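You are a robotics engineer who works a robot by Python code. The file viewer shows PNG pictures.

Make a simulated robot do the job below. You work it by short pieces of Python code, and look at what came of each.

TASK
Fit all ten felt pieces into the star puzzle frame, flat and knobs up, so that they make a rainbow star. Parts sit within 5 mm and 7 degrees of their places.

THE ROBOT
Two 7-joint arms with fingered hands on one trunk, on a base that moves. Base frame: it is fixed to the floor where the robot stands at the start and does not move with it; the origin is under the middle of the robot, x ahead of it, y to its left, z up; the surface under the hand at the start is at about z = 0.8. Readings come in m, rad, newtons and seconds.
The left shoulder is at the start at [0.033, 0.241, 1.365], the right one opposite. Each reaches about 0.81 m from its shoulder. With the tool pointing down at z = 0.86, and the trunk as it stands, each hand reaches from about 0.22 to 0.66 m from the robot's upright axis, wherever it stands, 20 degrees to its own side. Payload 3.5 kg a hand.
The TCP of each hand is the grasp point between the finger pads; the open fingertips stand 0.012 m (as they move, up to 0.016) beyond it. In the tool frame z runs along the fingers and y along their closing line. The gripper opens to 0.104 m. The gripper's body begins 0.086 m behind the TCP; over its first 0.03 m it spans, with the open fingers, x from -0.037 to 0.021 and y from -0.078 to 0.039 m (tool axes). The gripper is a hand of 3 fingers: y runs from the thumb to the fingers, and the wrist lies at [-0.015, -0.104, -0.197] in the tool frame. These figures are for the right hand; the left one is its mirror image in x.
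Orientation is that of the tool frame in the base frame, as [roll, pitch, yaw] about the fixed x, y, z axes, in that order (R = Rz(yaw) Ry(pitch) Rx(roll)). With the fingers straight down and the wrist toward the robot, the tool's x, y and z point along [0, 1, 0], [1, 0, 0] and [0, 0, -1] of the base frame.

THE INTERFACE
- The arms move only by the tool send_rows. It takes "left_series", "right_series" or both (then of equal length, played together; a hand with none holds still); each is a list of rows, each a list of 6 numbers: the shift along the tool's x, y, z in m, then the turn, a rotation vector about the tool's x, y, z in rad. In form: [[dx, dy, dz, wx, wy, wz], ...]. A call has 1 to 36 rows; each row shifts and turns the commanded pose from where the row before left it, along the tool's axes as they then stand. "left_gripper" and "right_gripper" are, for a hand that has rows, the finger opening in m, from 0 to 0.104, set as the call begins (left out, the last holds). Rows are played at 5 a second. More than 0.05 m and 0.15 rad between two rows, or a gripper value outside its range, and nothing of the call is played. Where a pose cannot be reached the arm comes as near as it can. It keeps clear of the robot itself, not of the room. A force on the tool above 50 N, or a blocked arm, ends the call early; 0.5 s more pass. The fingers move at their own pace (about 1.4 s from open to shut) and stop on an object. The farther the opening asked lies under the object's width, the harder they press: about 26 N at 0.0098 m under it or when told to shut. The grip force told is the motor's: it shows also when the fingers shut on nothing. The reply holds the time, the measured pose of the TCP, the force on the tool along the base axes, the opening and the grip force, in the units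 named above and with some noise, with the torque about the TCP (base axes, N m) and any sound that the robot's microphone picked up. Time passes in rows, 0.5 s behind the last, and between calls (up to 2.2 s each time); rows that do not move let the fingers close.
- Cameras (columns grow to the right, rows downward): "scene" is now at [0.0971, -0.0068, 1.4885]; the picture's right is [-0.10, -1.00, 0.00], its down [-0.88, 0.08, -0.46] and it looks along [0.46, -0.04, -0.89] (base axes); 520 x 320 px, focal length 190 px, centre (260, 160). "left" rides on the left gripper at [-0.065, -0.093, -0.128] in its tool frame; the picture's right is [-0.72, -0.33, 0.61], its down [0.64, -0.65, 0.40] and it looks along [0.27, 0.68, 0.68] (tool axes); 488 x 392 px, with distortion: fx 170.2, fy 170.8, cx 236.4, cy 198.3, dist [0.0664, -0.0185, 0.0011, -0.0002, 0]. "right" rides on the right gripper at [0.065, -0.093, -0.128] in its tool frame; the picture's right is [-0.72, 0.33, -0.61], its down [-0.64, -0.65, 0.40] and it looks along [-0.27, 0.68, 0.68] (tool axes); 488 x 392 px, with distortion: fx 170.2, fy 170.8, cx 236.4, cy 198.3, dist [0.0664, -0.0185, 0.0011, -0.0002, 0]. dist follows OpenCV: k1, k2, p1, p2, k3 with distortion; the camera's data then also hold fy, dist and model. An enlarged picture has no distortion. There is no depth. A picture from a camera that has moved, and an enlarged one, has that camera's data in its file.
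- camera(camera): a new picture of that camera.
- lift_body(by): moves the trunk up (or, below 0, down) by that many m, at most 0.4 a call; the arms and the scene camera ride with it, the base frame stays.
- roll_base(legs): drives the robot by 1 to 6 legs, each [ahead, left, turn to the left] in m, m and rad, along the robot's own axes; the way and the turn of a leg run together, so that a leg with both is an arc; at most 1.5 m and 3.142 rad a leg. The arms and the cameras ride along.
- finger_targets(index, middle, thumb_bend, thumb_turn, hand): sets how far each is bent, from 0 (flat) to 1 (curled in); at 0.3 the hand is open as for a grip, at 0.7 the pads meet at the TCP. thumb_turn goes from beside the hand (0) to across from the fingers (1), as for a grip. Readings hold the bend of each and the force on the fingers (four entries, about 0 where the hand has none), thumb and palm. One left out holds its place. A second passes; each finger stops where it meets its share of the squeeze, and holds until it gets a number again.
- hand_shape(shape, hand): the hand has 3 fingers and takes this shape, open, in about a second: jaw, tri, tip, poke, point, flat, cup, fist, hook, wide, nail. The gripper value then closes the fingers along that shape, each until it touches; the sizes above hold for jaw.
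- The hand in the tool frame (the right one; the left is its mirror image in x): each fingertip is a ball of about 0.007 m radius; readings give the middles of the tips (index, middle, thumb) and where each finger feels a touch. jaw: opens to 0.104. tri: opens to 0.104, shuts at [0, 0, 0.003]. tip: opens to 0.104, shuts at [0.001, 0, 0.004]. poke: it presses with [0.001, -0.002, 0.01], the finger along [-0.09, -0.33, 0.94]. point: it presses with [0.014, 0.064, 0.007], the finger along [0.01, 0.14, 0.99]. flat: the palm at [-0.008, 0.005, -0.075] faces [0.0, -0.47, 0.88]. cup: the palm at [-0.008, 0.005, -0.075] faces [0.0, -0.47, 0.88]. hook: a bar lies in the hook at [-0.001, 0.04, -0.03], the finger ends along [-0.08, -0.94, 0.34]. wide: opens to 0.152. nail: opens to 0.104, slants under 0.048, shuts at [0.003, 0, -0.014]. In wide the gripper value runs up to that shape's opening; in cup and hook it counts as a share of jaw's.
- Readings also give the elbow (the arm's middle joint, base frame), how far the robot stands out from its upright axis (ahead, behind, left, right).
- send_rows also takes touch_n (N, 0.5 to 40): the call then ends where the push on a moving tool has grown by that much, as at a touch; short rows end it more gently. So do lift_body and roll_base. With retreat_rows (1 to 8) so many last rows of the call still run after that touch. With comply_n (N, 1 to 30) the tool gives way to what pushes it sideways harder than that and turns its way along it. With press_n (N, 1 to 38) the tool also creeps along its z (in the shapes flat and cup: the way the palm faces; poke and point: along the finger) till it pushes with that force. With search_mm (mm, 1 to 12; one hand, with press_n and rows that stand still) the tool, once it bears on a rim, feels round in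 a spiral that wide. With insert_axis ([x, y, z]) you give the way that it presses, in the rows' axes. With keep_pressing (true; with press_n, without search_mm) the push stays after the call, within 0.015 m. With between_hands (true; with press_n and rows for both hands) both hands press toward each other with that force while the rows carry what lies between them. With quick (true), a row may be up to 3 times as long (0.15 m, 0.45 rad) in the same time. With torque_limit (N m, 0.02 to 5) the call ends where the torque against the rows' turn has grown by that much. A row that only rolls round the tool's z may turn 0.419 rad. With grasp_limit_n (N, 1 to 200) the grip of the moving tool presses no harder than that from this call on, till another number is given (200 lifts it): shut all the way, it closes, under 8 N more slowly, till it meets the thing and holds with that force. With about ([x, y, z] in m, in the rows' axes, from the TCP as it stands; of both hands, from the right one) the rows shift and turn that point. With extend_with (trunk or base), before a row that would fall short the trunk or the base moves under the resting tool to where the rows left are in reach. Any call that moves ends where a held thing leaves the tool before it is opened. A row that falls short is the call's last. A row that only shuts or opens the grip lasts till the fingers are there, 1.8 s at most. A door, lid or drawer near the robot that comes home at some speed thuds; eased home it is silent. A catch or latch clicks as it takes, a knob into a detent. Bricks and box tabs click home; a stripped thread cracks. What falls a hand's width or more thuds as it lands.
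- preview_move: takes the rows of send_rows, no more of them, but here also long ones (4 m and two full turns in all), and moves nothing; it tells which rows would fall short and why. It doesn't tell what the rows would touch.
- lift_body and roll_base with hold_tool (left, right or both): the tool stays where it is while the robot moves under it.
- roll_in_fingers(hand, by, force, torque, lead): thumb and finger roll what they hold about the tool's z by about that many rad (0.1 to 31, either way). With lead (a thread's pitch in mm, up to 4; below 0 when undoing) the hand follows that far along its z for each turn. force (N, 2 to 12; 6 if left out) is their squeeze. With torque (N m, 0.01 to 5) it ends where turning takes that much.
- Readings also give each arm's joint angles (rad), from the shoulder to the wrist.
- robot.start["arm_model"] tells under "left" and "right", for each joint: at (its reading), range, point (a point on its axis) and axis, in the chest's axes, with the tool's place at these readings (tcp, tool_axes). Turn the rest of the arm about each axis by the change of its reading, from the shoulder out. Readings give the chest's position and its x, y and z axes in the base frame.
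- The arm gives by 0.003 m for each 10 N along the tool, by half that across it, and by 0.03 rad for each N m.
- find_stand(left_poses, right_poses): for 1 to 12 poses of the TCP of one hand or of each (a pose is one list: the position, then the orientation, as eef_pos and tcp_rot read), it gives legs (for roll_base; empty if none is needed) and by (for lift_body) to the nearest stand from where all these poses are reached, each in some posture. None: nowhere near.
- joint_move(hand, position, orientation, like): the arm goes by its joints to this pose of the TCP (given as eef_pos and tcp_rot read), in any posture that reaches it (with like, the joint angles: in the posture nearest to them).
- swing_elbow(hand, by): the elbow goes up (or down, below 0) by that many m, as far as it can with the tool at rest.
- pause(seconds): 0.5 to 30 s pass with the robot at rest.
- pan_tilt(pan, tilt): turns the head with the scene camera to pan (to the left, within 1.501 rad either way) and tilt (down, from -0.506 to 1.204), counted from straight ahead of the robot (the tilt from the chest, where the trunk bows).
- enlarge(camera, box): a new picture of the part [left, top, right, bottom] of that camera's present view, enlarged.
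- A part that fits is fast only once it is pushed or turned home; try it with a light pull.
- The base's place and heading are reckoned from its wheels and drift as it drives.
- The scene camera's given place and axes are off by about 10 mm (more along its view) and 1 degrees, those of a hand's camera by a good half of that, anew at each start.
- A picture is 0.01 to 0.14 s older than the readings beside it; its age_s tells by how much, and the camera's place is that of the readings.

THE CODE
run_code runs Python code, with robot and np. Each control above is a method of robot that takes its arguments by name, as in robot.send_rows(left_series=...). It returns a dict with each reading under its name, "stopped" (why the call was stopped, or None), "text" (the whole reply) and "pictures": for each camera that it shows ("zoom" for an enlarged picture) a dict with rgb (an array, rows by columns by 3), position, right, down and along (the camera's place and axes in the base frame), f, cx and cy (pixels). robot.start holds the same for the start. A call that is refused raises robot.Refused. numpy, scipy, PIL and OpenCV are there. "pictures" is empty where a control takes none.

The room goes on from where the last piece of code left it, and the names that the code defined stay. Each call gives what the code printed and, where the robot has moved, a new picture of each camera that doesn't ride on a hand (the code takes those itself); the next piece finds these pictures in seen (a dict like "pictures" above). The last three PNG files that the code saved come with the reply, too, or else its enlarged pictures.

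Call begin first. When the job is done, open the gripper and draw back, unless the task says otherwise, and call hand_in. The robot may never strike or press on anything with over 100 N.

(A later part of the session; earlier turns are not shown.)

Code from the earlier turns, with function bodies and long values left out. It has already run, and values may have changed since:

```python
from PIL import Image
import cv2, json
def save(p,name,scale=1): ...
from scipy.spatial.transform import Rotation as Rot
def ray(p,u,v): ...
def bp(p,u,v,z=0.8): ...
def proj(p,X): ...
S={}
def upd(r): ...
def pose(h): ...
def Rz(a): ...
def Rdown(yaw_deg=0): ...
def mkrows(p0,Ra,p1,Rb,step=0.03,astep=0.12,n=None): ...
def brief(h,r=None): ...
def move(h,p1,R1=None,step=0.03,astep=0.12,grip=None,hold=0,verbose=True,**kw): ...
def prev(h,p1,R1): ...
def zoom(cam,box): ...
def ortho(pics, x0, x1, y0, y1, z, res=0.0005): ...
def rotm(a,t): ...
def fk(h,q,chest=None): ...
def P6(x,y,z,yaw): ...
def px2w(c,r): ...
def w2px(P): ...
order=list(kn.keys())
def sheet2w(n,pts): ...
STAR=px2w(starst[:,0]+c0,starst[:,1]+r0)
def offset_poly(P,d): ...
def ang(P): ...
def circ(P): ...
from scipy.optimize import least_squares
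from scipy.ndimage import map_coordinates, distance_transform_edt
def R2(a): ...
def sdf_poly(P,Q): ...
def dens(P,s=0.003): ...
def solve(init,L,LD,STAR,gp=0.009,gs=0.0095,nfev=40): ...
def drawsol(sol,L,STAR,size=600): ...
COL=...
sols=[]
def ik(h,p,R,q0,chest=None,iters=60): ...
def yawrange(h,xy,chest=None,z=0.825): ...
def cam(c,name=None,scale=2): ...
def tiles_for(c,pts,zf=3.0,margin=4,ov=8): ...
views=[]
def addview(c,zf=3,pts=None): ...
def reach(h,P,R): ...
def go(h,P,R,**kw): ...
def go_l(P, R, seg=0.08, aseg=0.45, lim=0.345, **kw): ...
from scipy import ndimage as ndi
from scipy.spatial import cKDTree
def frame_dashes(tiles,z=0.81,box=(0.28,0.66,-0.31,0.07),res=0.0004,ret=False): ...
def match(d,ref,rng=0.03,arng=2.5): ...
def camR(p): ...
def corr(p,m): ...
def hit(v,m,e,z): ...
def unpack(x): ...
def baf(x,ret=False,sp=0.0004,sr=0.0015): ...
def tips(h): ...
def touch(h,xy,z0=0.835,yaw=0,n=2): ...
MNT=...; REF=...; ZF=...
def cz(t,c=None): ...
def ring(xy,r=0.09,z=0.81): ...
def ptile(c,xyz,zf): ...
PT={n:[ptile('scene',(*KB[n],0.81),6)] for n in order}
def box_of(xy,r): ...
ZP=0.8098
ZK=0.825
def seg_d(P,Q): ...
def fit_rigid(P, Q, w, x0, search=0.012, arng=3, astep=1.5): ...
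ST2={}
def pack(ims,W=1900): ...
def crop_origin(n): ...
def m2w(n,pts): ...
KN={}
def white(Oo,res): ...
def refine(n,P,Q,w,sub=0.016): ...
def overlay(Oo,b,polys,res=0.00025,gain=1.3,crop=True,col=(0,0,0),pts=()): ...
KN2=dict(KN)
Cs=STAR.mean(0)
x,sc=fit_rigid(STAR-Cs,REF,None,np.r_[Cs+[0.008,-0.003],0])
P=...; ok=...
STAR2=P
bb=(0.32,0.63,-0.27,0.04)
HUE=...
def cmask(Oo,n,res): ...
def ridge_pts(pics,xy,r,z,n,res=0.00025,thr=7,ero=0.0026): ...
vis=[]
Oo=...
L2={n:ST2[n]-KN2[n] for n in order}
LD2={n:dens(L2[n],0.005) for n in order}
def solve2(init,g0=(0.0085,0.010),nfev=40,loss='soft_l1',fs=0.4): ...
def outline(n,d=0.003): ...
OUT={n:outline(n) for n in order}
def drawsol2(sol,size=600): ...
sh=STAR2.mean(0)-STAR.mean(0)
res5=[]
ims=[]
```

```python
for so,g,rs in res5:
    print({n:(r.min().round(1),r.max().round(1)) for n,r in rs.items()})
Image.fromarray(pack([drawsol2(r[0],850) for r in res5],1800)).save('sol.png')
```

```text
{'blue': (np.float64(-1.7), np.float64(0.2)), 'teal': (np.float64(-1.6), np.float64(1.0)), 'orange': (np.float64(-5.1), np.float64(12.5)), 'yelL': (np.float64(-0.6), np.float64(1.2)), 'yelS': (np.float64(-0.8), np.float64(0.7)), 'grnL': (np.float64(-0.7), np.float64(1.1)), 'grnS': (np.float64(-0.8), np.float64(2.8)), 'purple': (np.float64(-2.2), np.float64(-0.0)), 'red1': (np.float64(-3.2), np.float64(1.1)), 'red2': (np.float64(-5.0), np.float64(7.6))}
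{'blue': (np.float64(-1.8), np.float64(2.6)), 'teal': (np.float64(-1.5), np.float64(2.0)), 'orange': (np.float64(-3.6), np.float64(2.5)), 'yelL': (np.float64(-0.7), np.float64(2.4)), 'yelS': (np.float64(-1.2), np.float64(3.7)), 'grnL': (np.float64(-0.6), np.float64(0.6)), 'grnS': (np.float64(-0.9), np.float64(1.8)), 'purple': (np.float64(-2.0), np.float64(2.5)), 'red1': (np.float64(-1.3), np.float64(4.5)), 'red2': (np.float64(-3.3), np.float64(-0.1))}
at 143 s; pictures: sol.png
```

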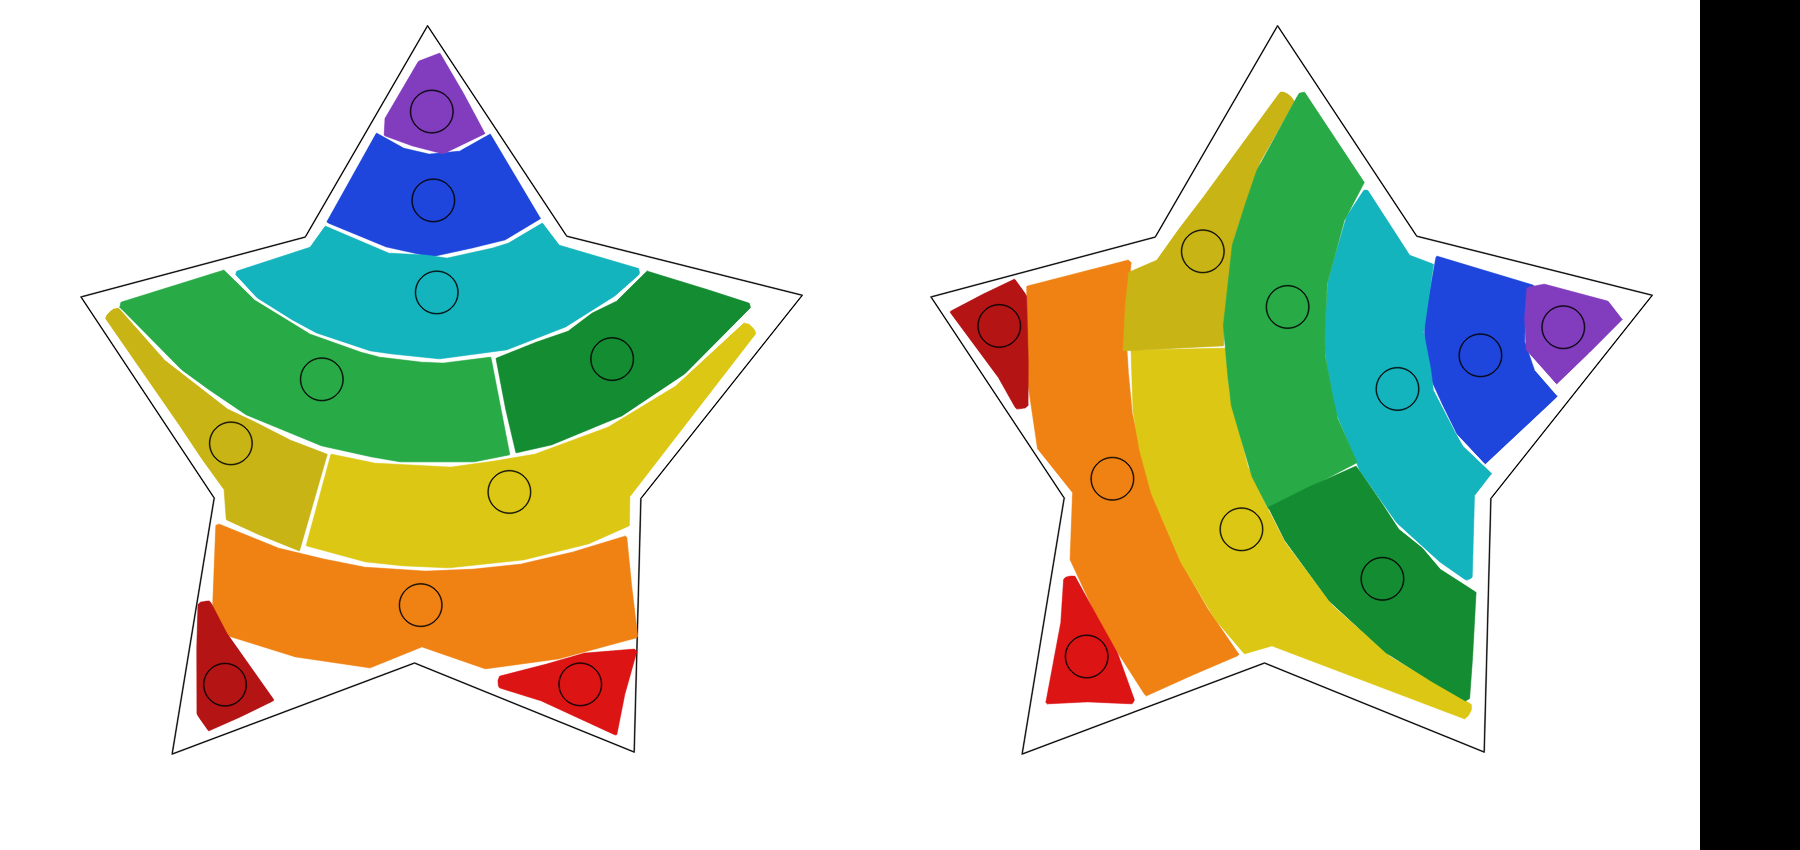

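```python
def solve2(init,g0=(0.0085,0.010),nfev=40,loss='soft_l1',fs=0.4,fixg=False):
    names=list(init)
    def f(x,ret=False):
        X=x[:-2].reshape(-1,3); gp,gs=g0 if fixg else x[-2:]; W={n:(L2[n]@R2(X[i,2]).T+X[i,:2]) for i,n in enumerate(names)}; res=[]
        for i,n in enumerate(names):
            Q=LD2[n]@R2(X[i,2]).T+X[i,:2]
            a=-sdf_poly(STAR2,Q)-gs; b=np.min([sdf_poly(W[m],Q) for m in names if m!=n],0)-gp
            res.append(np.minimum(a,b)*1000)
        return res if ret else np.concatenate(res)
    s=least_squares(f,np.r_[np.concatenate([init[n] for n in names]),g0],x_scale=np.r_[np.tile([1,1,20],len(names)),1,1]*0.001,max_nfev=nfev,loss=loss,f_scale=fs)
    return {n:s.x[:-2].reshape(-1,3)[i] for i,n in enumerate(names)},s.x[-2:],s.fun,dict(zip(names,f(s.x,True)))
ti=3
init={n:np.r_[x[:2]+sh,x[2]] for n,x in sols[3].items()}
def best_in_tip(n,k,nb,init,gp=0.0085,gs=0.010):
    oth=L2[nb]@R2(init[nb][2]).T+init[nb][:2]; T=STAR2[2*k]; u=(STAR2.mean(0)-T); u/=np.linalg.norm(u)
    def c1(x):
        Q=LD2[n]@R2(x[2]).T+x[:2]; return np.minimum(-sdf_poly(STAR2,Q)-gs,sdf_poly(oth,Q)-gp)*1000
    c=sorted([least_squares(c1,np.r_[T+u*0.034,aa],x_scale=[.001,.001,.02],max_nfev=20) for aa in np.radians(np.arange(0,360,20))],key=lambda s:s.cost)
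    return c
big={n:init[n] for n in order if n not in('red1','red2','purple')}
init,_=solve(init,L2,LD2,STAR2,gp=0.0085,gs=0.010,nfev=20)
for n,k,nb in [('red1',0,'orange'),('red1',1,'orange'),('red2',0,'orange'),('red2',1,'orange'),('purple',3,'blue')]:
    c=best_in_tip(n,k,nb,init); print(n,k,[(round(s.cost,1),round(np.degrees(s.x[2])%360)) for s in c[:9]]); globals()['c_%s_%d'%(n,k)]=c[0]
init['purple']=c_purple_3.x
if c_red1_0.cost+c_red2_1.cost<c_red1_1.cost+c_red2_0.cost: init['red1'],init['red2']=c_red1_0.x,c_red2_1.x
else: init['red1'],init['red2']=c_red1_1.x,c_red2_0.x
so,g,fun,rs=solve2(init,nfev=15,fixg=True); so,g,fun,rs=solve2(so,nfev=25)
print(g,'rms',np.sqrt(np.mean(fun**2)).round(2),'med',np.median(np.abs(fun)).round(2)); print({n:(float(r.min().round(1)),float(r.max().round(1))) for n,r in rs.items()})
Image.fromarray(drawsol2(so,1000)).save('sol.png')
```

```text
red1 0 [(np.float64(14.4), 41), (np.float64(14.4), 41), (np.float64(14.4), 41), (np.float64(14.4), 41), (np.float64(15.7), 38), (np.float64(15.7), 38), (np.float64(15.7), 38), (np.float64(73.3), 169), (np.float64(73.3), 169)]
red1 1 [(np.float64(37.8), 228), (np.float64(37.8), 228), (np.float64(37.8), 228), (np.float64(42.8), 220), (np.float64(42.8), 220), (np.float64(42.8), 220), (np.float64(42.8), 220), (np.float64(84.7), 343), (np.float64(87.9), 92)]
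red2 0 [(np.float64(16.7), 254), (np.float64(16.7), 254), (np.float64(16.7), 254), (np.float64(17.2), 252), (np.float64(19.9), 249), (np.float64(19.9), 249), (np.float64(72.4), 27), (np.float64(72.4), 27), (np.float64(72.4), 27)]
red2 1 [(np.float64(79.7), 76), (np.float64(80.0), 71), (np.float64(84.9), 67), (np.float64(84.9), 67), (np.float64(88.8), 92), (np.float64(88.8), 92), (np.float64(88.8), 92), (np.float64(89.0), 308), (np.float64(89.0), 308)]
purple 3 [(np.float64(1.1), 335), (np.float64(1.1), 335), (np.float64(1.1), 335), (np.float64(1.1), 335), (np.float64(1.1), 335), (np.float64(1.1), 335), (np.float64(9.3), 94), (np.float64(9.3), 94), (np.float64(9.3), 94)]
[0.0086 0.0106] rms 0.33 med 0.06
{'blue': (-1.5, 0.5), 'teal': (-1.3, 0.7), 'orange': (-0.4, 3.0), 'yelL': (-0.5, 1.2), 'yelS': (-0.3, 0.5), 'grnL': (-0.4, 0.8), 'grnS': (-0.6, 0.4), 'purple': (-1.3, 0.2), 'red1': (-0.8, 1.0), 'red2': (-0.1, 0.3)}
at 143 s; pictures: sol.png
```

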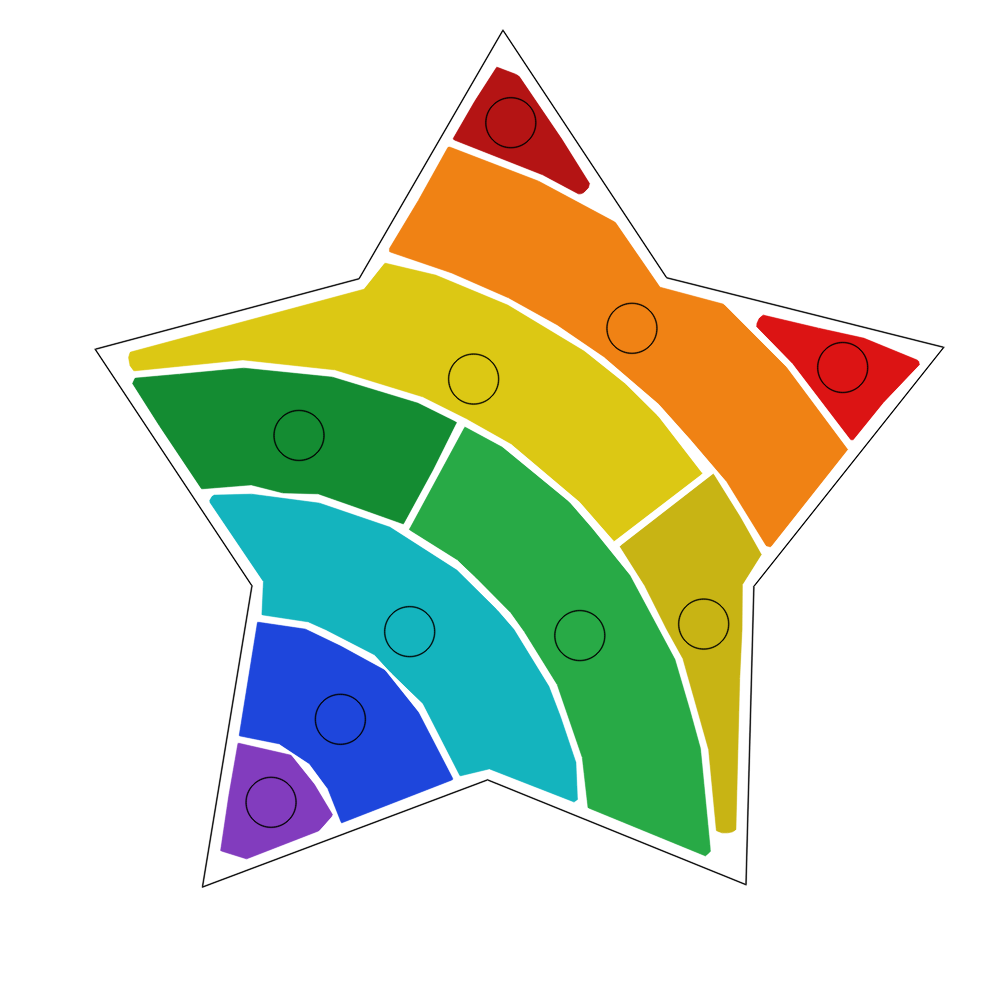

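```python
SOL={n:np.r_[x[:2],(x[2]+np.pi)%(2*np.pi)-np.pi] for n,x in so.items()}
CUR={n:np.r_[KN2[n],0.0] for n in order}
import pickle; pickle.dump(dict(SOL=SOL,L2=L2,MNT=MNT,REF=REF,STAR2=STAR2,OUT=OUT,CUR=CUR),open('state.pkl','wb'))
for n in order:
    print(n,CUR[n][:2],'->',SOL[n][:2],np.degrees(SOL[n][2]).round(1),'| L',yawrange('left',CUR[n][:2],z=0.823),yawrange('left',SOL[n][:2],z=0.835),'R',yawrange('right',CUR[n][:2],z=0.823),yawrange('right',SOL[n][:2],z=0.835))
print(S['chest position'],S['right_joint angles'],S['right_elbow'])
```

```text
orange [0.6925 0.2002] -> [ 0.5225 -0.1547] 179.8 | L [10, 30] [-110, 60] R None [-80, 110]
purple [ 0.7014 -0.0748] -> [ 0.3803 -0.0464] -25.0 | L None [-180, 70] R None [-40, 170]
blue [ 0.7045 -0.3959] -> [ 0.4052 -0.0672] -25.6 | L None [-180, 70] R None [-50, 160]
yelL [ 0.5605 -0.4186] -> [ 0.5073 -0.1072] 14.5 | L None [-120, 80] R [-110, 90] [-60, 110]
teal [ 0.3449 -0.3815] -> [ 0.4315 -0.088 ] 106.0 | L None [-180, 70] R [-110, 180] [-50, 160]
grnS [0.5251 0.3188] -> [ 0.4904 -0.0548] 95.4 | L [-60, 130] [-140, 80] R None [-40, 110]
yelS [0.4885 0.2209] -> [ 0.4338 -0.1762] 155.5 | L [-120, 170] [-150, 50] R None [-70, 180]
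red1 [0.4602 0.1262] -> [ 0.5108 -0.2179] -135.4 | L [-180, 120] [-100, 30] R None [-110, 130]
grnL [0.3562 0.2107] -> [ 0.4303 -0.1391] -87.3 | L [-180, 130] [-170, 60] R None [-60, 180]
red2 [0.2539 0.064 ] -> [ 0.5842 -0.1184] -107.3 | L [20, 100] [-80, 50] R [10, 150] [-40, 80]
[0.0374, -0.1291, 1.2411] [1.546, 1.162, -1.677, 2.285, 0.737, -1.306, 1.45] [0.2008, -0.6328, 1.2194]
at 143 s; pictures: none, as the robot has not moved
```

```python
ims=[]
for shp in ['tri','tip','jaw']:
    upd(robot.hand_shape(shape=shp,hand='right'))
    for w in (0.024,0.010):
        r=upd(robot.send_rows(right_series=[[0]*6]*8,right_gripper=w)); print(shp,w,S['right_width'],S['right_fingertips'],S['right_bend'])
    t=ptile('right',pose('right')[0],4); ims.append(t['rgb'])
Image.fromarray(np.hstack(ims)).save('m.png')
```

```text
tri 0.024 0.0256 [[0.009, 0.0186, 0.0041], [-0.008, 0.0196, 0.0036], [0.001, -0.0197, 0.0023]] [0.61, 0.61, 0.6, 1.0]
tri 0.01 0.0083 [[0.0088, 0.0121, 0.0044], [-0.0082, 0.0119, 0.0041], [-0.0005, -0.0129, 0.0036]] [0.66, 0.66, 0.67, 1.0]
tip 0.024 0.0269 [[0.0004, 0.0198, 0.0042], [-0.0087, -0.0044, -0.0473], [0.0005, -0.0206, 0.003]] [0.61, 0.93, 0.6, 1.0]
tip 0.01 0.0085 [[0.0001, 0.0117, 0.0042], [-0.0087, -0.0044, -0.0473], [-0.0006, -0.0128, 0.0032]] [0.65, 0.93, 0.66, 1.0]
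jaw 0.024 0.0243 [[0.0056, 0.0208, 0.0037], [-0.0107, 0.0191, 0.0037], [-0.0001, -0.0197, 0.0028]] [0.6, 0.61, 0.61, 1.0]
jaw 0.01 0.0112 [[0.0052, 0.0123, 0.0038], [-0.011, 0.0115, 0.004], [0.0001, -0.0134, 0.0033]] [0.66, 0.66, 0.65, 1.0]
at 163 s; pictures: scene, m.png
```

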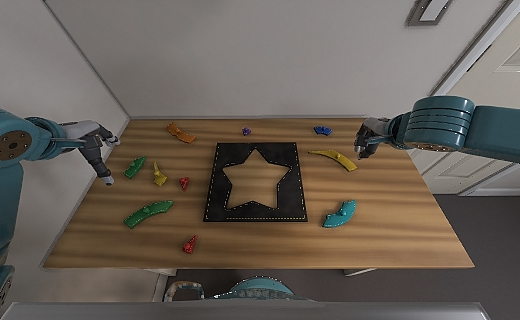

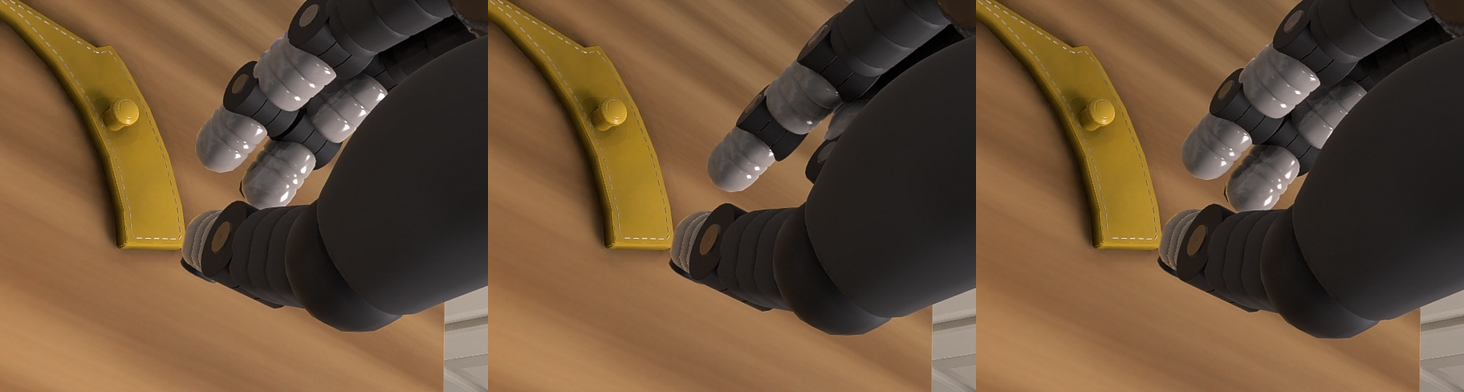

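```python
upd(robot.hand_shape(shape='tri',hand='right'))
def W2(n,x): return L2[n]@R2(x[2]).T+x[:2]
RAD={n:np.linalg.norm(OUT[n],axis=1).max()+0.012 for n in order}
def piece_rays(n,pics,xy,z):
    Q,w,Oo,b=ridge_pts(pics,xy,RAD[n]+0.005,z,n); o=pics[0]['position']
    return dict(Q=Q,w=w,O=Oo,b=b,o=o,d=np.c_[Q,np.full(len(Q),z)]-o,z=z)
def pose6(x):  # x,y,yaw,z,tiltx,tilty
    return np.array([x[0],x[1],x[3]]),Rot.from_rotvec([x[4],x[5],0]).as_matrix()@Rz(x[2])
def onpiece(x,v):
    p,R=pose6(x); o=(v['o']-p)@R; d=v['d']@R; return (o+d*(-o[2]/d[:,2])[:,None])[:,:2]
def locate(n,picsets,x0,z,search=0.006,arng=4,free=False,zs=0.002,ts=0.08):
    V=[piece_rays(n,ps,x0[:2],z) for ps in picsets]
    x3,sc=fit_rigid(L2[n],V[0]['Q'],None,np.array(x0[:3],float),search,arng,min(1.5,0.0012/RAD[n]*57*1.3) if n not in('purple','red1','red2') else 3)
    x=np.r_[x3,z,0,0]; sg=np.array([zs,ts,ts]) if free else np.array([1e-5,1e-5,1e-5])
    for lim in ((0.002,0.0015,0.001,0.0008) if free else (0.001,0.0008)):
        oks=[np.abs(sdf_poly(L2[n],onpiece(x,v)))<lim for v in V]
        VV=[dict(o=v['o'],d=v['d'][ok],w=np.sqrt(np.minimum(v['w'][ok],40)/40)) for v,ok in zip(V,oks)]
        def f(x): return np.r_[np.concatenate([sdf_poly(L2[n],onpiece(x,v))*v['w']/0.0006 for v in VV]),(x[3:]-[z,0,0])/sg]
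        s=least_squares(f,x,loss='soft_l1',f_scale=0.6,x_scale=[.001,.001,.02,.001,.02,.02],max_nfev=30); x=s.x
    sd=np.sqrt(np.diag(np.linalg.inv(s.jac.T@s.jac+1e-9*np.eye(6))))
    vis=[]
    for v in V:
        p,R=pose6(x); P3=np.c_[L2[n],np.zeros(len(L2[n]))]@R.T+p; d=P3-v['o']; P=(v['o']+d*((v['z']-v['o'][2])/d[:,2])[:,None])[:,:2]
        vis.append(overlay(v['O'],v['b'],[P],gain=1.2))
    print('%s xy %.4f %.4f yaw %.2f z %.4f tilt %.1f %.1f | score %.2f n %s sd(mm,deg) %s'%(n,x[0],x[1],np.degrees(x[2]),x[3],*np.degrees(x[4:]),sc,[int(o.sum()) for o in oks],(sd*[1000,1000,57.3,1000,57.3,57.3]).round(2)))
    return x,vis
def ptiles(c,n,x,z,zf=3):
    P=dens(OUT[n],0.008)@R2(x[2]).T+x[:2]; P=np.c_[P,np.full(len(P),z)]
    p=cam(c); uv=proj(corr(p,MNT[c]),P); h,w=p['rgb'].shape[:2]
    ext=np.ptp(np.clip(uv,0,[w,h]),axis=0)+16; z1=min(w/ext[0],h/ext[1],6)
    if z1>=zf*0.85:
        cx,cy=(np.clip(uv,0,[w,h]).min(0)+np.clip(uv,0,[w,h]).max(0))/2; tw,th=w/z1,h/z1
        xx=np.clip(cx-tw/2,0,w-tw); yy=np.clip(cy-th/2,0,h-th); t=zoom(c,[xx,yy,xx+tw,yy+th]); t['cam']=c; return [cz(t)]
    return [cz(t) for t in tiles_for(c,P,zf,margin=12)[1]]
n='yelL'; yaw=-10
go('right',(*CUR[n][:2],0.88),Rdown(yaw),grip=0.028)
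go('right',(*CUR[n][:2],0.846),Rdown(yaw),hold=4)
T=ptiles('right',n,CUR[n],ZP); x,vis=locate(n,[T],CUR[n],ZP); print(x[:2]-pose('right')[0][:2])
t=ptile('right',pose('right')[0],3)
Image.fromarray(pack(vis+[t['rgb']],1500)).save('m.png')
```

```text
right p [ 0.5598 -0.4172  0.8793] rpy [-179.7    0.1   80.3] F [0.6, 0.5, 0.6] w 0.0303 g 4.7 stop None
right p [ 0.56   -0.419   0.8467] rpy [179.8  -0.1  79.7] F [-0.6, 0.8, -0.3] w 0.0272 g 0.0 stop None
yelL xy 0.5600 -0.4192 yaw -0.07 z 0.8098 tilt -0.0 -0.0 | score 0.65 n [1773] sd(mm,deg) [0.03 0.05 0.03 0.01 0.   0.  ]
[ 0.     -0.0002]
at 167 s; pictures: scene, m.png
```

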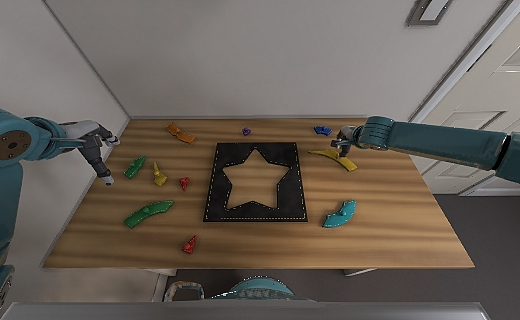

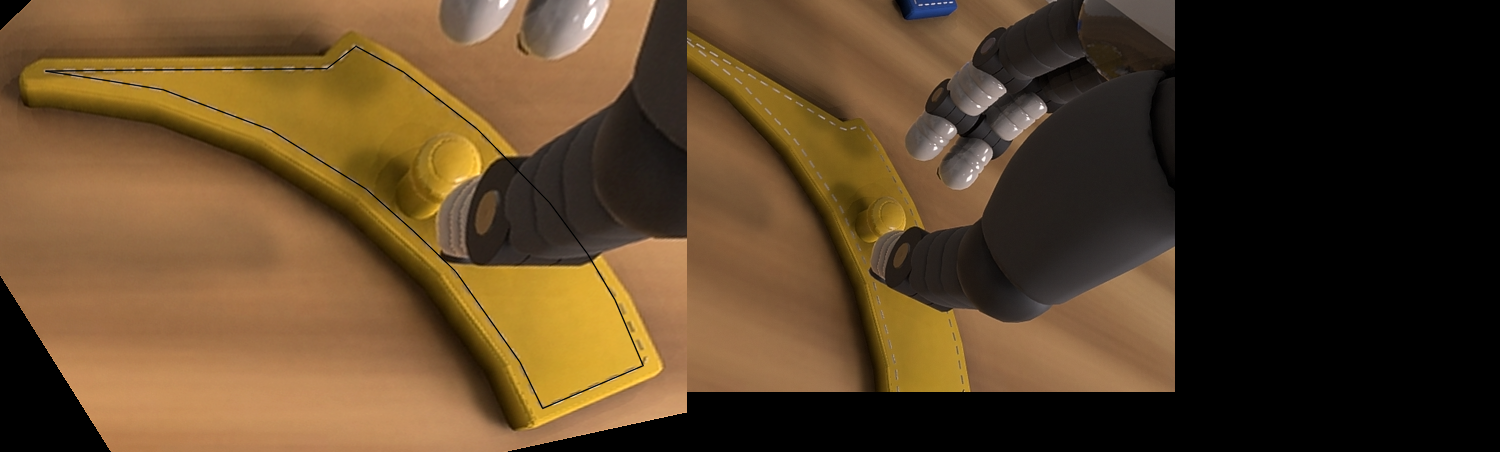

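```python
CUR[n]=x[:3]
def fing(h): print('  tips',S[h+'_fingertips'],'ff',S[h+'_finger forces'],'w',S[h+'_width'],'g',S[h+'_grasp_force'],'F',S[h+'_contact_force'])
R=Rdown(yaw); G=np.r_[CUR[n][:2],0.8235]-R@np.array([0.0003,0.0008,0])
r=move('right',G,R,step=0.003,touch_n=4,hold=2); fing('right')
ta=ptile('right',pose('right')[0],4)
r=upd(robot.send_rows(right_series=[[0]*6]*8,right_gripper=0.0,grasp_limit_n=10)); brief('right'); fing('right')
tb=ptile('right',pose('right')[0],4)
print(r['text'])
Image.fromarray(np.hstack([ta['rgb'],tb['rgb']])).resize((1952,784)).save('m.png')
```

```text
right p [ 0.5587 -0.4199  0.8229] rpy [-179.9   -0.1   79.9] F [0.0, 0.2, 0.1] w 0.0272 g 0.1 stop None
  tips [[0.0078, 0.0209, 0.0047], [-0.0088, 0.021, 0.0027], [-0.0002, -0.0216, 0.003]] ff [0.1, 0.0, 0.0, 0.0, 0.0, 0.0] w 0.0272 g 0.1 F [0.0, 0.2, 0.1]
right p [ 0.5587 -0.4201  0.8229] rpy [-179.9   -0.1   79.9] F [-0.1, -1.3, -0.1] w 0.0044 g 8.5 stop None
  tips [[0.0105, 0.0093, 0.004], [-0.0094, 0.0087, 0.0031], [0.0006, -0.011, 0.0031]] ff [4.5, 3.0, 0.1, 0.1, 7.9, 0.0] w 0.0044 g 8.5 F [-0.1, -1.3, -0.1]
time_s: 171.9
left_eef_pos: [0.3987, 0.2101, 1.0214]
left_tcp_rot: [3.134, -0.005, 1.917]
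left_contact_force: [0.0, -0.2, -0.1]
left_mean force: [-0.07, -0.04, -0.08]
left_wrist_torque: [-0.01, -0.01, 0.0]
left_width: 0.1037
left_grasp_force: 0.0
left_shape: jaw
left_bend: [0.3, 0.3, 0.3, 0.97]
left_finger forces: [0.0, 0.0, 0.0, 0.0, 0.0, 0.0]
left_fingertips: [[-0.0058, 0.0578, 0.0033], [0.0109, 0.0585, 0.0034], [0.0002, -0.0588, 0.002]]
left_joint angles: [0.323, 0.73, 0.035, 2.459, 0.52, -1.981, 0.761]
left_elbow: [0.1346, 0.3154, 1.0265]
right_eef_pos: [0.5587, -0.4201, 0.8229]
right_tcp_rot: [-3.14, -0.002, 1.395]
right_contact_force: [-0.1, -1.3, -0.1]
right_mean force: [0.01, -0.08, 0.14]
right_wrist_torque: [-0.01, 0.01, 0.0]
right_width: 0.0044
right_grasp_force: 8.5
right_shape: tri
right_bend: [0.68, 0.69, 0.68, 1.0]
right_finger forces: [4.5, 3.0, 0.1, 0.1, 7.9, 0.0]
right_fingertips: [[0.0105, 0.0093, 0.004], [-0.0094, 0.0087, 0.0031], [0.0006, -0.011, 0.0031]]
right_touch: [[0.0055, 0.0058, 0.0039], [-0.0045, 0.0046, 0.0036], [0.0004, -0.0045, 0.0027]]
right_joint angles: [1.304, 0.833, -1.768, 1.546, 0.588, -0.85, 1.396]
right_elbow: [0.2633, -0.5728, 1.1534]
right joints allow a turn about the tool's z of: [1.745, -0.524]
trunk travel left (down, up): [-0.335, 0.419]
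robot x, y, heading: [-0.0008, -0.1307, 0.002]
stands out: [0.608, 0.24, 0.518, 0.514]
chest position: [0.0379, -0.1294, 1.2408]
chest axes: [[0.9949, -0.0001, -0.1013], [0.0001, 1.0, 0.0], [0.1013, 0.0, 0.9949]]
head pan, tilt: [0.0, 0.951]
at 172 s; pictures: scene, m.png
```

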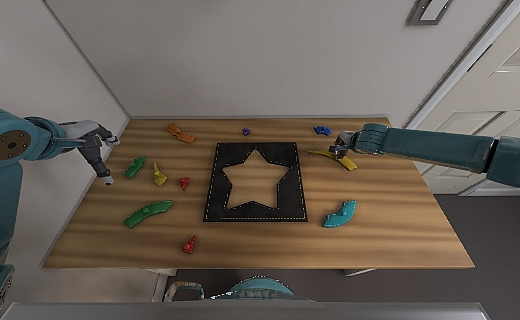

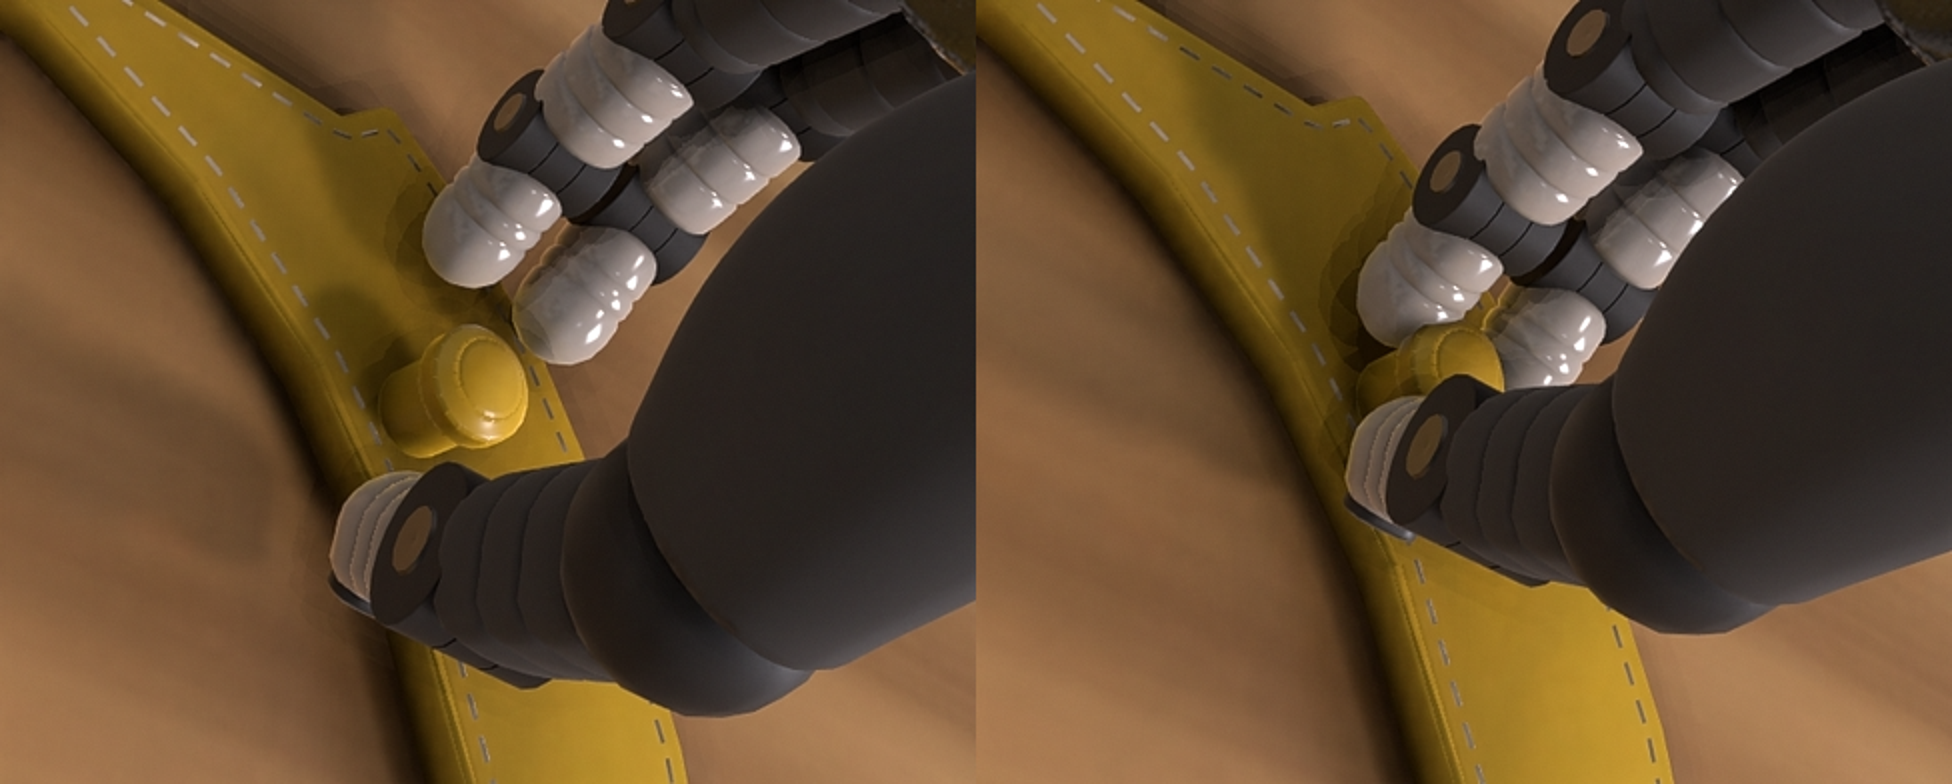

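```python
p0,Rg=pose('right')
def T4(p,R): M=np.eye(4); M[:3,:3]=R; M[:3,3]=p; return M
def x6(M):
    R=M[:3,:3]; zc=R[:,2]; ax=np.cross([0,0,1],zc); s=np.linalg.norm(ax); rv=ax/s*np.arcsin(s) if s>1e-9 else np.zeros(3)
    Ry=Rot.from_rotvec(rv).as_matrix().T@R
    return np.array([M[0,3],M[1,3],np.arctan2(Ry[1,0],Ry[0,0]),M[2,3],rv[0],rv[1]])
HOLD=np.linalg.inv(T4(p0,Rg))@T4(*pose6(np.r_[CUR[n],ZP,0,0]))
move('right',p0+[0,0,0.02],Rg,step=0.005)
move('right',p0+[0,0,0.06],Rg,step=0.01,hold=4); fing('right')
xp=x6(T4(*pose('right'))@HOLD); print('pred',xp[:2],np.degrees(xp[2]),xp[3])
Ta=ptiles('right',n,xp,xp[3]); Tb=ptiles('scene',n,xp,xp[3],5)
x,vis=locate(n,[Ta],xp,xp[3],free=True)
x,vis=locate(n,[Ta,Tb],xp,xp[3],free=True)
Image.fromarray(pack(vis,1500)).save('m.png')
```

```text
right p [ 0.5586 -0.42    0.8433] rpy [-179.9   -0.1   79.9] F [0.3, 1.2, -0.7] w 0.0032 g 9.5 stop None
right p [ 0.5584 -0.4195  0.8834] rpy [-179.9   -0.1   79.9] F [-0.8, 0.2, -0.1] w 0.0032 g 10.3 stop None
  tips [[0.009, 0.0102, 0.0048], [-0.0091, 0.0087, 0.0028], [0.0, -0.0097, 0.0034]] ff [7.1, 4.1, 0.0, 0.0, 9.2, 0.0] w 0.0032 g 10.3 F [-0.8, 0.2, -0.1]
pred [ 0.5597 -0.4186] -0.06654079333592973 0.8703
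yelL xy 0.5617 -0.4210 yaw -1.43 z 0.8686 tilt -2.1 2.4 | score 0.55 n [1536] sd(mm,deg) [0.09 0.15 0.19 0.13 0.22 0.24]
yelL xy 0.5625 -0.4212 yaw -2.41 z 0.8670 tilt -3.4 1.6 | score 0.55 n [1257, 1421] sd(mm,deg) [0.08 0.08 0.1  0.11 0.12 0.11]
at 175 s; pictures: scene, m.png
```

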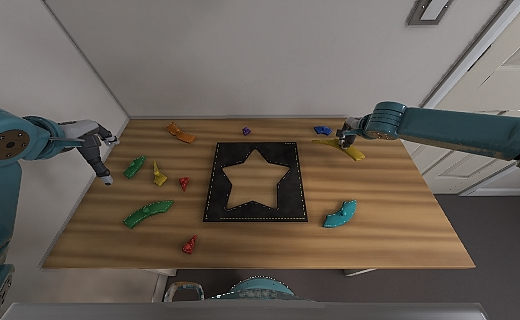

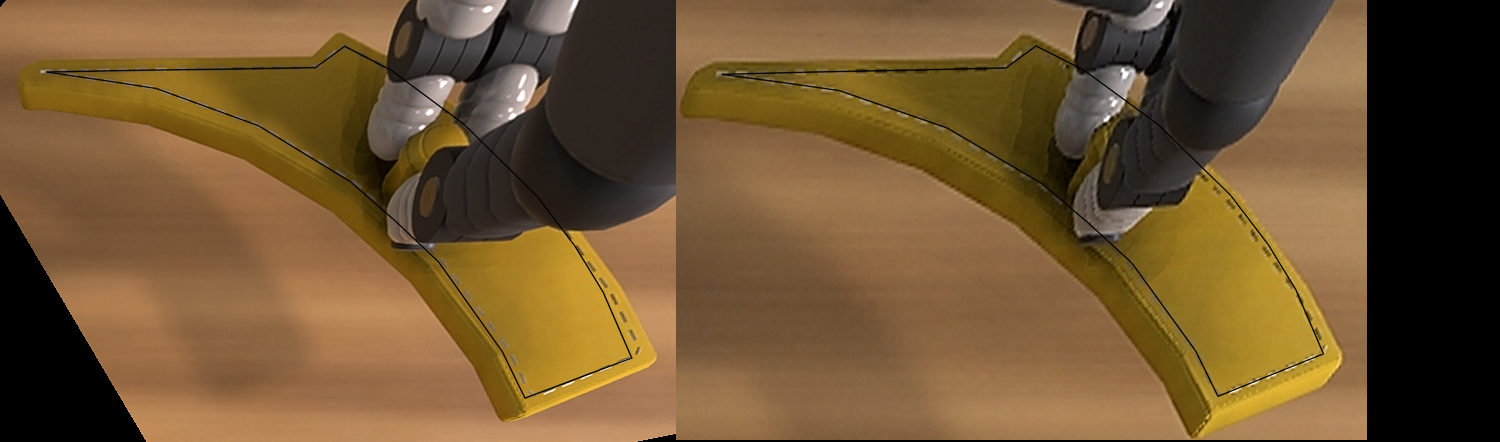

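```python
outs=[]
for TT in (Ta,Tb):
    b=(xp[0]-0.06,xp[0]+0.05,xp[1]-0.065,xp[1]+0.11); Oo=ortho(TT,*b,0.869,0.0003); res=0.0003
    f=cv2.GaussianBlur(Oo.astype(np.float32),(0,0),0.7); ycc=cv2.cvtColor(f/255,cv2.COLOR_RGB2YCrCb)*255
    k=cv2.getStructuringElement(cv2.MORPH_ELLIPSE,(13,13))
    cb=ycc[...,2]; a=cb-cv2.morphologyEx(cb,cv2.MORPH_OPEN,k)
    Y=ycc[...,0]; med=ndi.median_filter(Y,9); d=(Y-med)
    g=lambda z,s,o=0:np.repeat(np.clip(z*s+o,0,255).astype(np.uint8)[...,None],3,2)
    outs+= [g(white(Oo,res),8),g(a,15),g(d,4,128)]
Image.fromarray(pack(outs,1800)).save('m.png')
```

```text
at 175 s; pictures: m.png
```

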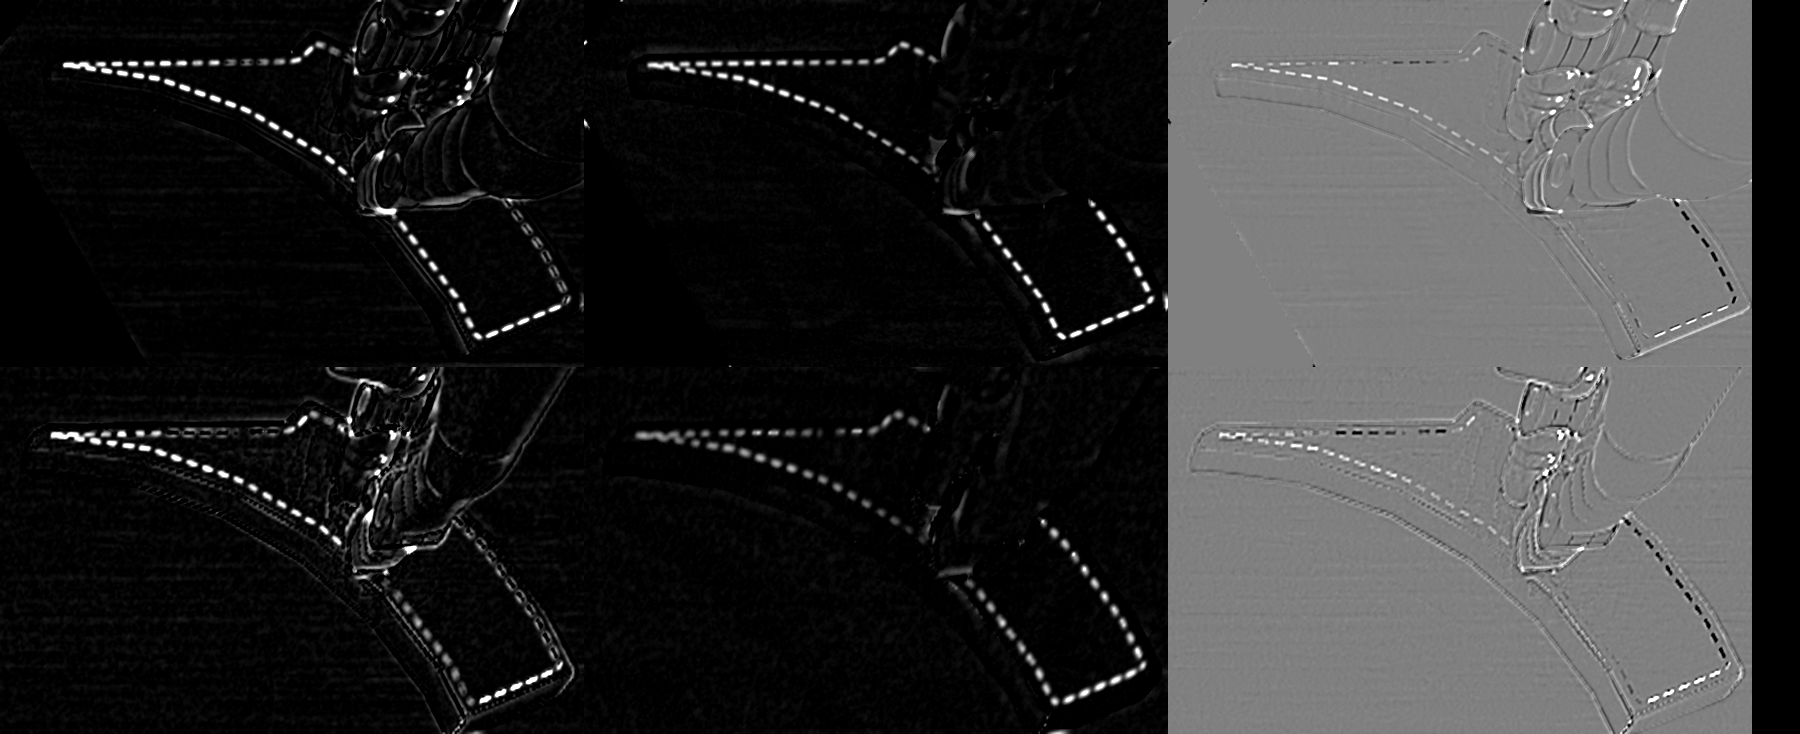

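```python
def feat(Oo,res,n):
    if n[0] in 'yo':
        f=cv2.GaussianBlur(Oo.astype(np.float32),(0,0),0.00025/res); cb=cv2.cvtColor(f/255,cv2.COLOR_RGB2YCrCb)[...,2]*255
        ks=int(0.004/res)|1; a=(cb-cv2.morphologyEx(cb,cv2.MORPH_OPEN,cv2.getStructuringElement(cv2.MORPH_ELLIPSE,(ks,ks))))*2.5
        return a if n[0]=='y' else 0.5*(a+white(Oo,res))
    return white(Oo,res)
def ridge_pts(pics,xy,r,z,n,res=0.00025,thr=8,ero=0.0022,blobs=False):
    b=box_of(xy,r); Oo=ortho(pics,*b,z,res); th=feat(Oo,res,n)
    cm,k=cmask(Oo,n,res); cm=cv2.erode(cm,k(ero))>0
    mx=cv2.dilate(th*cm,np.ones((9,9))); m=(th>thr)&(th>0.72*mx)&cm
    yy,xx=np.nonzero(m); Q=np.c_[b[1]-yy*res,b[3]-xx*res]
    if not blobs: return Q,th[yy,xx],Oo,b
    lab,nn=ndi.label(m,np.ones((3,3))); B=[]
    for i,sl in enumerate(ndi.find_objects(lab)):
        y2,x2=np.nonzero(lab[sl]==i+1)
        if not 8<=len(y2)<=130: continue
        ev=np.linalg.eigvalsh(np.cov(np.stack([y2,x2]))); ln=np.sqrt(12*ev[1])*res
        if not 0.0014<ln<0.0048: continue
        w=th[sl][y2,x2]; B.append((b[1]-((y2*w).sum()/w.sum()+sl[0].start)*res,b[3]-((x2*w).sum()/w.sum()+sl[1].start)*res))
    return Q,th[yy,xx],Oo,b,np.array(B).reshape(-1,2)
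DASH={}
for m,k in [(m,0) for m in ['orange','teal','grnS','yelS','red1','grnL','red2']]+[('purple',1),('blue',1),('yelL',2)]:
    Q,w,Oo,b,B=ridge_pts([cz(PT[m][k])],KN2[m],RAD[m],ZP,m,blobs=True)
    if m[0]=='y':
        ST2[m]=refine(m,ST2[m],Q,w,0.03); L2[m]=ST2[m]-KN2[m]; LD2[m]=dens(L2[m],0.005); OUT[m]=outline(m)
    d=sdf_poly(ST2[m],B); ok=(np.abs(d)<0.0007); DASH[m]=B[ok]-KN2[m]
    print(m,len(B),ok.sum(),round(np.std(d[ok])*1000,2),'expected',round(np.linalg.norm(L2[m]-np.roll(L2[m],1,0),axis=1).sum()/0.005))
def piece_rays(n,pics,xy,z):
    Q,w,Oo,b,B=ridge_pts(pics,xy,RAD[n]+0.005,z,n,blobs=True); o=pics[0]['position']
    return dict(Q=Q,w=w,O=Oo,b=b,o=o,d=np.c_[Q,np.full(len(Q),z)]-o,z=z,db=np.c_[B,np.full(len(B),z)]-o)
def locate(n,picsets,x0,z,search=0.006,arng=4,free=False,zs=0.003,ts=0.1,quiet=False):
    V=[piece_rays(n,ps,x0[:2],z) for ps in picsets]
    x3,sc=fit_rigid(L2[n],V[0]['Q'],None,np.array(x0[:3],float),search,arng,min(1.5,0.0012/RAD[n]*57*1.3) if n not in('purple','red1','red2') else 3)
    x=np.r_[x3,z,0,0]; sg=np.array([zs,ts,ts]) if free else np.array([1e-5,1e-5,1e-5]); xs=[.001,.001,.02,.001,.02,.02]
    for lim in ((0.004,0.003,0.002,0.0012) if free else (0.0012,0.0008)):
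        oks=[np.abs(sdf_poly(L2[n],onpiece(x,v)))<lim for v in V]
        VV=[dict(o=v['o'],d=v['d'][ok][::2],w=np.sqrt(np.minimum(v['w'][ok][::2],40)/40)) for v,ok in zip(V,oks)]
        def f(x): return np.r_[np.concatenate([sdf_poly(L2[n],onpiece(x,v))*v['w']/0.0006 for v in VV]),(x[3:]-[z,0,0])/sg]
        x=least_squares(f,x,loss='soft_l1',f_scale=lim/0.002,x_scale=xs,max_nfev=30).x
    tr=cKDTree(DASH[n])
    for lim in (0.0015,0.001,0.0007):
        M=[]
        for v in V:
            vb=dict(o=v['o'],d=v['db']); q=onpiece(x,vb); dd,ii=tr.query(q); ok=dd<lim; ln=(np.abs(sdf_poly(L2[n],q))<lim*0.7)&~ok
            M.append((dict(o=v['o'],d=v['db'][ok]),DASH[n][ii[ok]],dict(o=v['o'],d=v['db'][ln])))
        def f(x): return np.r_[np.concatenate([np.r_[(onpiece(x,a)-b).ravel()/0.0002,sdf_poly(L2[n],onpiece(x,c))/0.0004] for a,b,c in M]),(x[3:]-[z,0,0])/sg]
        s=least_squares(f,x,loss='soft_l1',x_scale=xs,max_nfev=30); x=s.x
    sd=np.sqrt(np.diag(np.linalg.inv(s.jac.T@s.jac+1e-9*np.eye(6)))); vis=[]
    for v in V:
        p,R=pose6(x); P3=np.c_[L2[n],np.zeros(len(L2[n]))]@R.T+p; d=P3-v['o']; P=(v['o']+d*((v['z']-v['o'][2])/d[:,2])[:,None])[:,:2]
        vis.append(overlay(v['O'],v['b'],[P],gain=1.2))
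    if not quiet: print('%s xy %.4f %.4f yaw %.2f z %.4f tilt %.1f %.1f | sc %.2f dashes %s/%d rms %.2f sd %s'%(n,x[0],x[1],np.degrees(x[2]),x[3],*np.degrees(x[4:]),sc,[len(m[1]) for m in M],len(DASH[n]),np.sqrt(np.mean(s.fun**2))*0.2,(sd*[1000,1000,57.3,1000,57.3,57.3]).round(2)))
    return x,vis
x,vis=locate(n,[Ta],xp,xp[3],free=True)
x,vis2=locate(n,[Tb],xp,xp[3],free=True)
x,vis3=locate(n,[Ta,Tb],xp,xp[3],free=True)
Image.fromarray(pack(vis+vis2+vis3,1500)).save('m.png')
```

```text
orange 67 65 0.08 expected 71
teal 66 59 0.05 expected 59
grnS 46 39 0.03 expected 42
yelS 37 37 0.13 expected 44
red1 17 15 0.04 expected 21
grnL 60 58 0.04 expected 62
red2 16 15 0.12 expected 18
purple 16 14 0.02 expected 17
blue 35 32 0.04 expected 34
yelL 76 71 0.08 expected 75
yelL xy 0.5615 -0.4213 yaw -0.94 z 0.8685 tilt -1.6 2.0 | sc 0.58 dashes [54]/71 rms 0.11 sd [0.06 0.06 0.11 0.08 0.14 0.16]
yelL xy 0.5601 -0.4192 yaw -1.03 z 0.8695 tilt -1.6 2.1 | sc 0.58 dashes [53]/71 rms 0.17 sd [0.31 0.2  0.17 0.36 0.17 0.17]
yelL xy 0.5631 -0.4215 yaw -1.44 z 0.8661 tilt -2.3 1.2 | sc 0.58 dashes [27, 36]/71 rms 0.28 sd [0.22 0.15 0.22 0.27 0.25 0.15]
at 175 s; pictures: m.png
```

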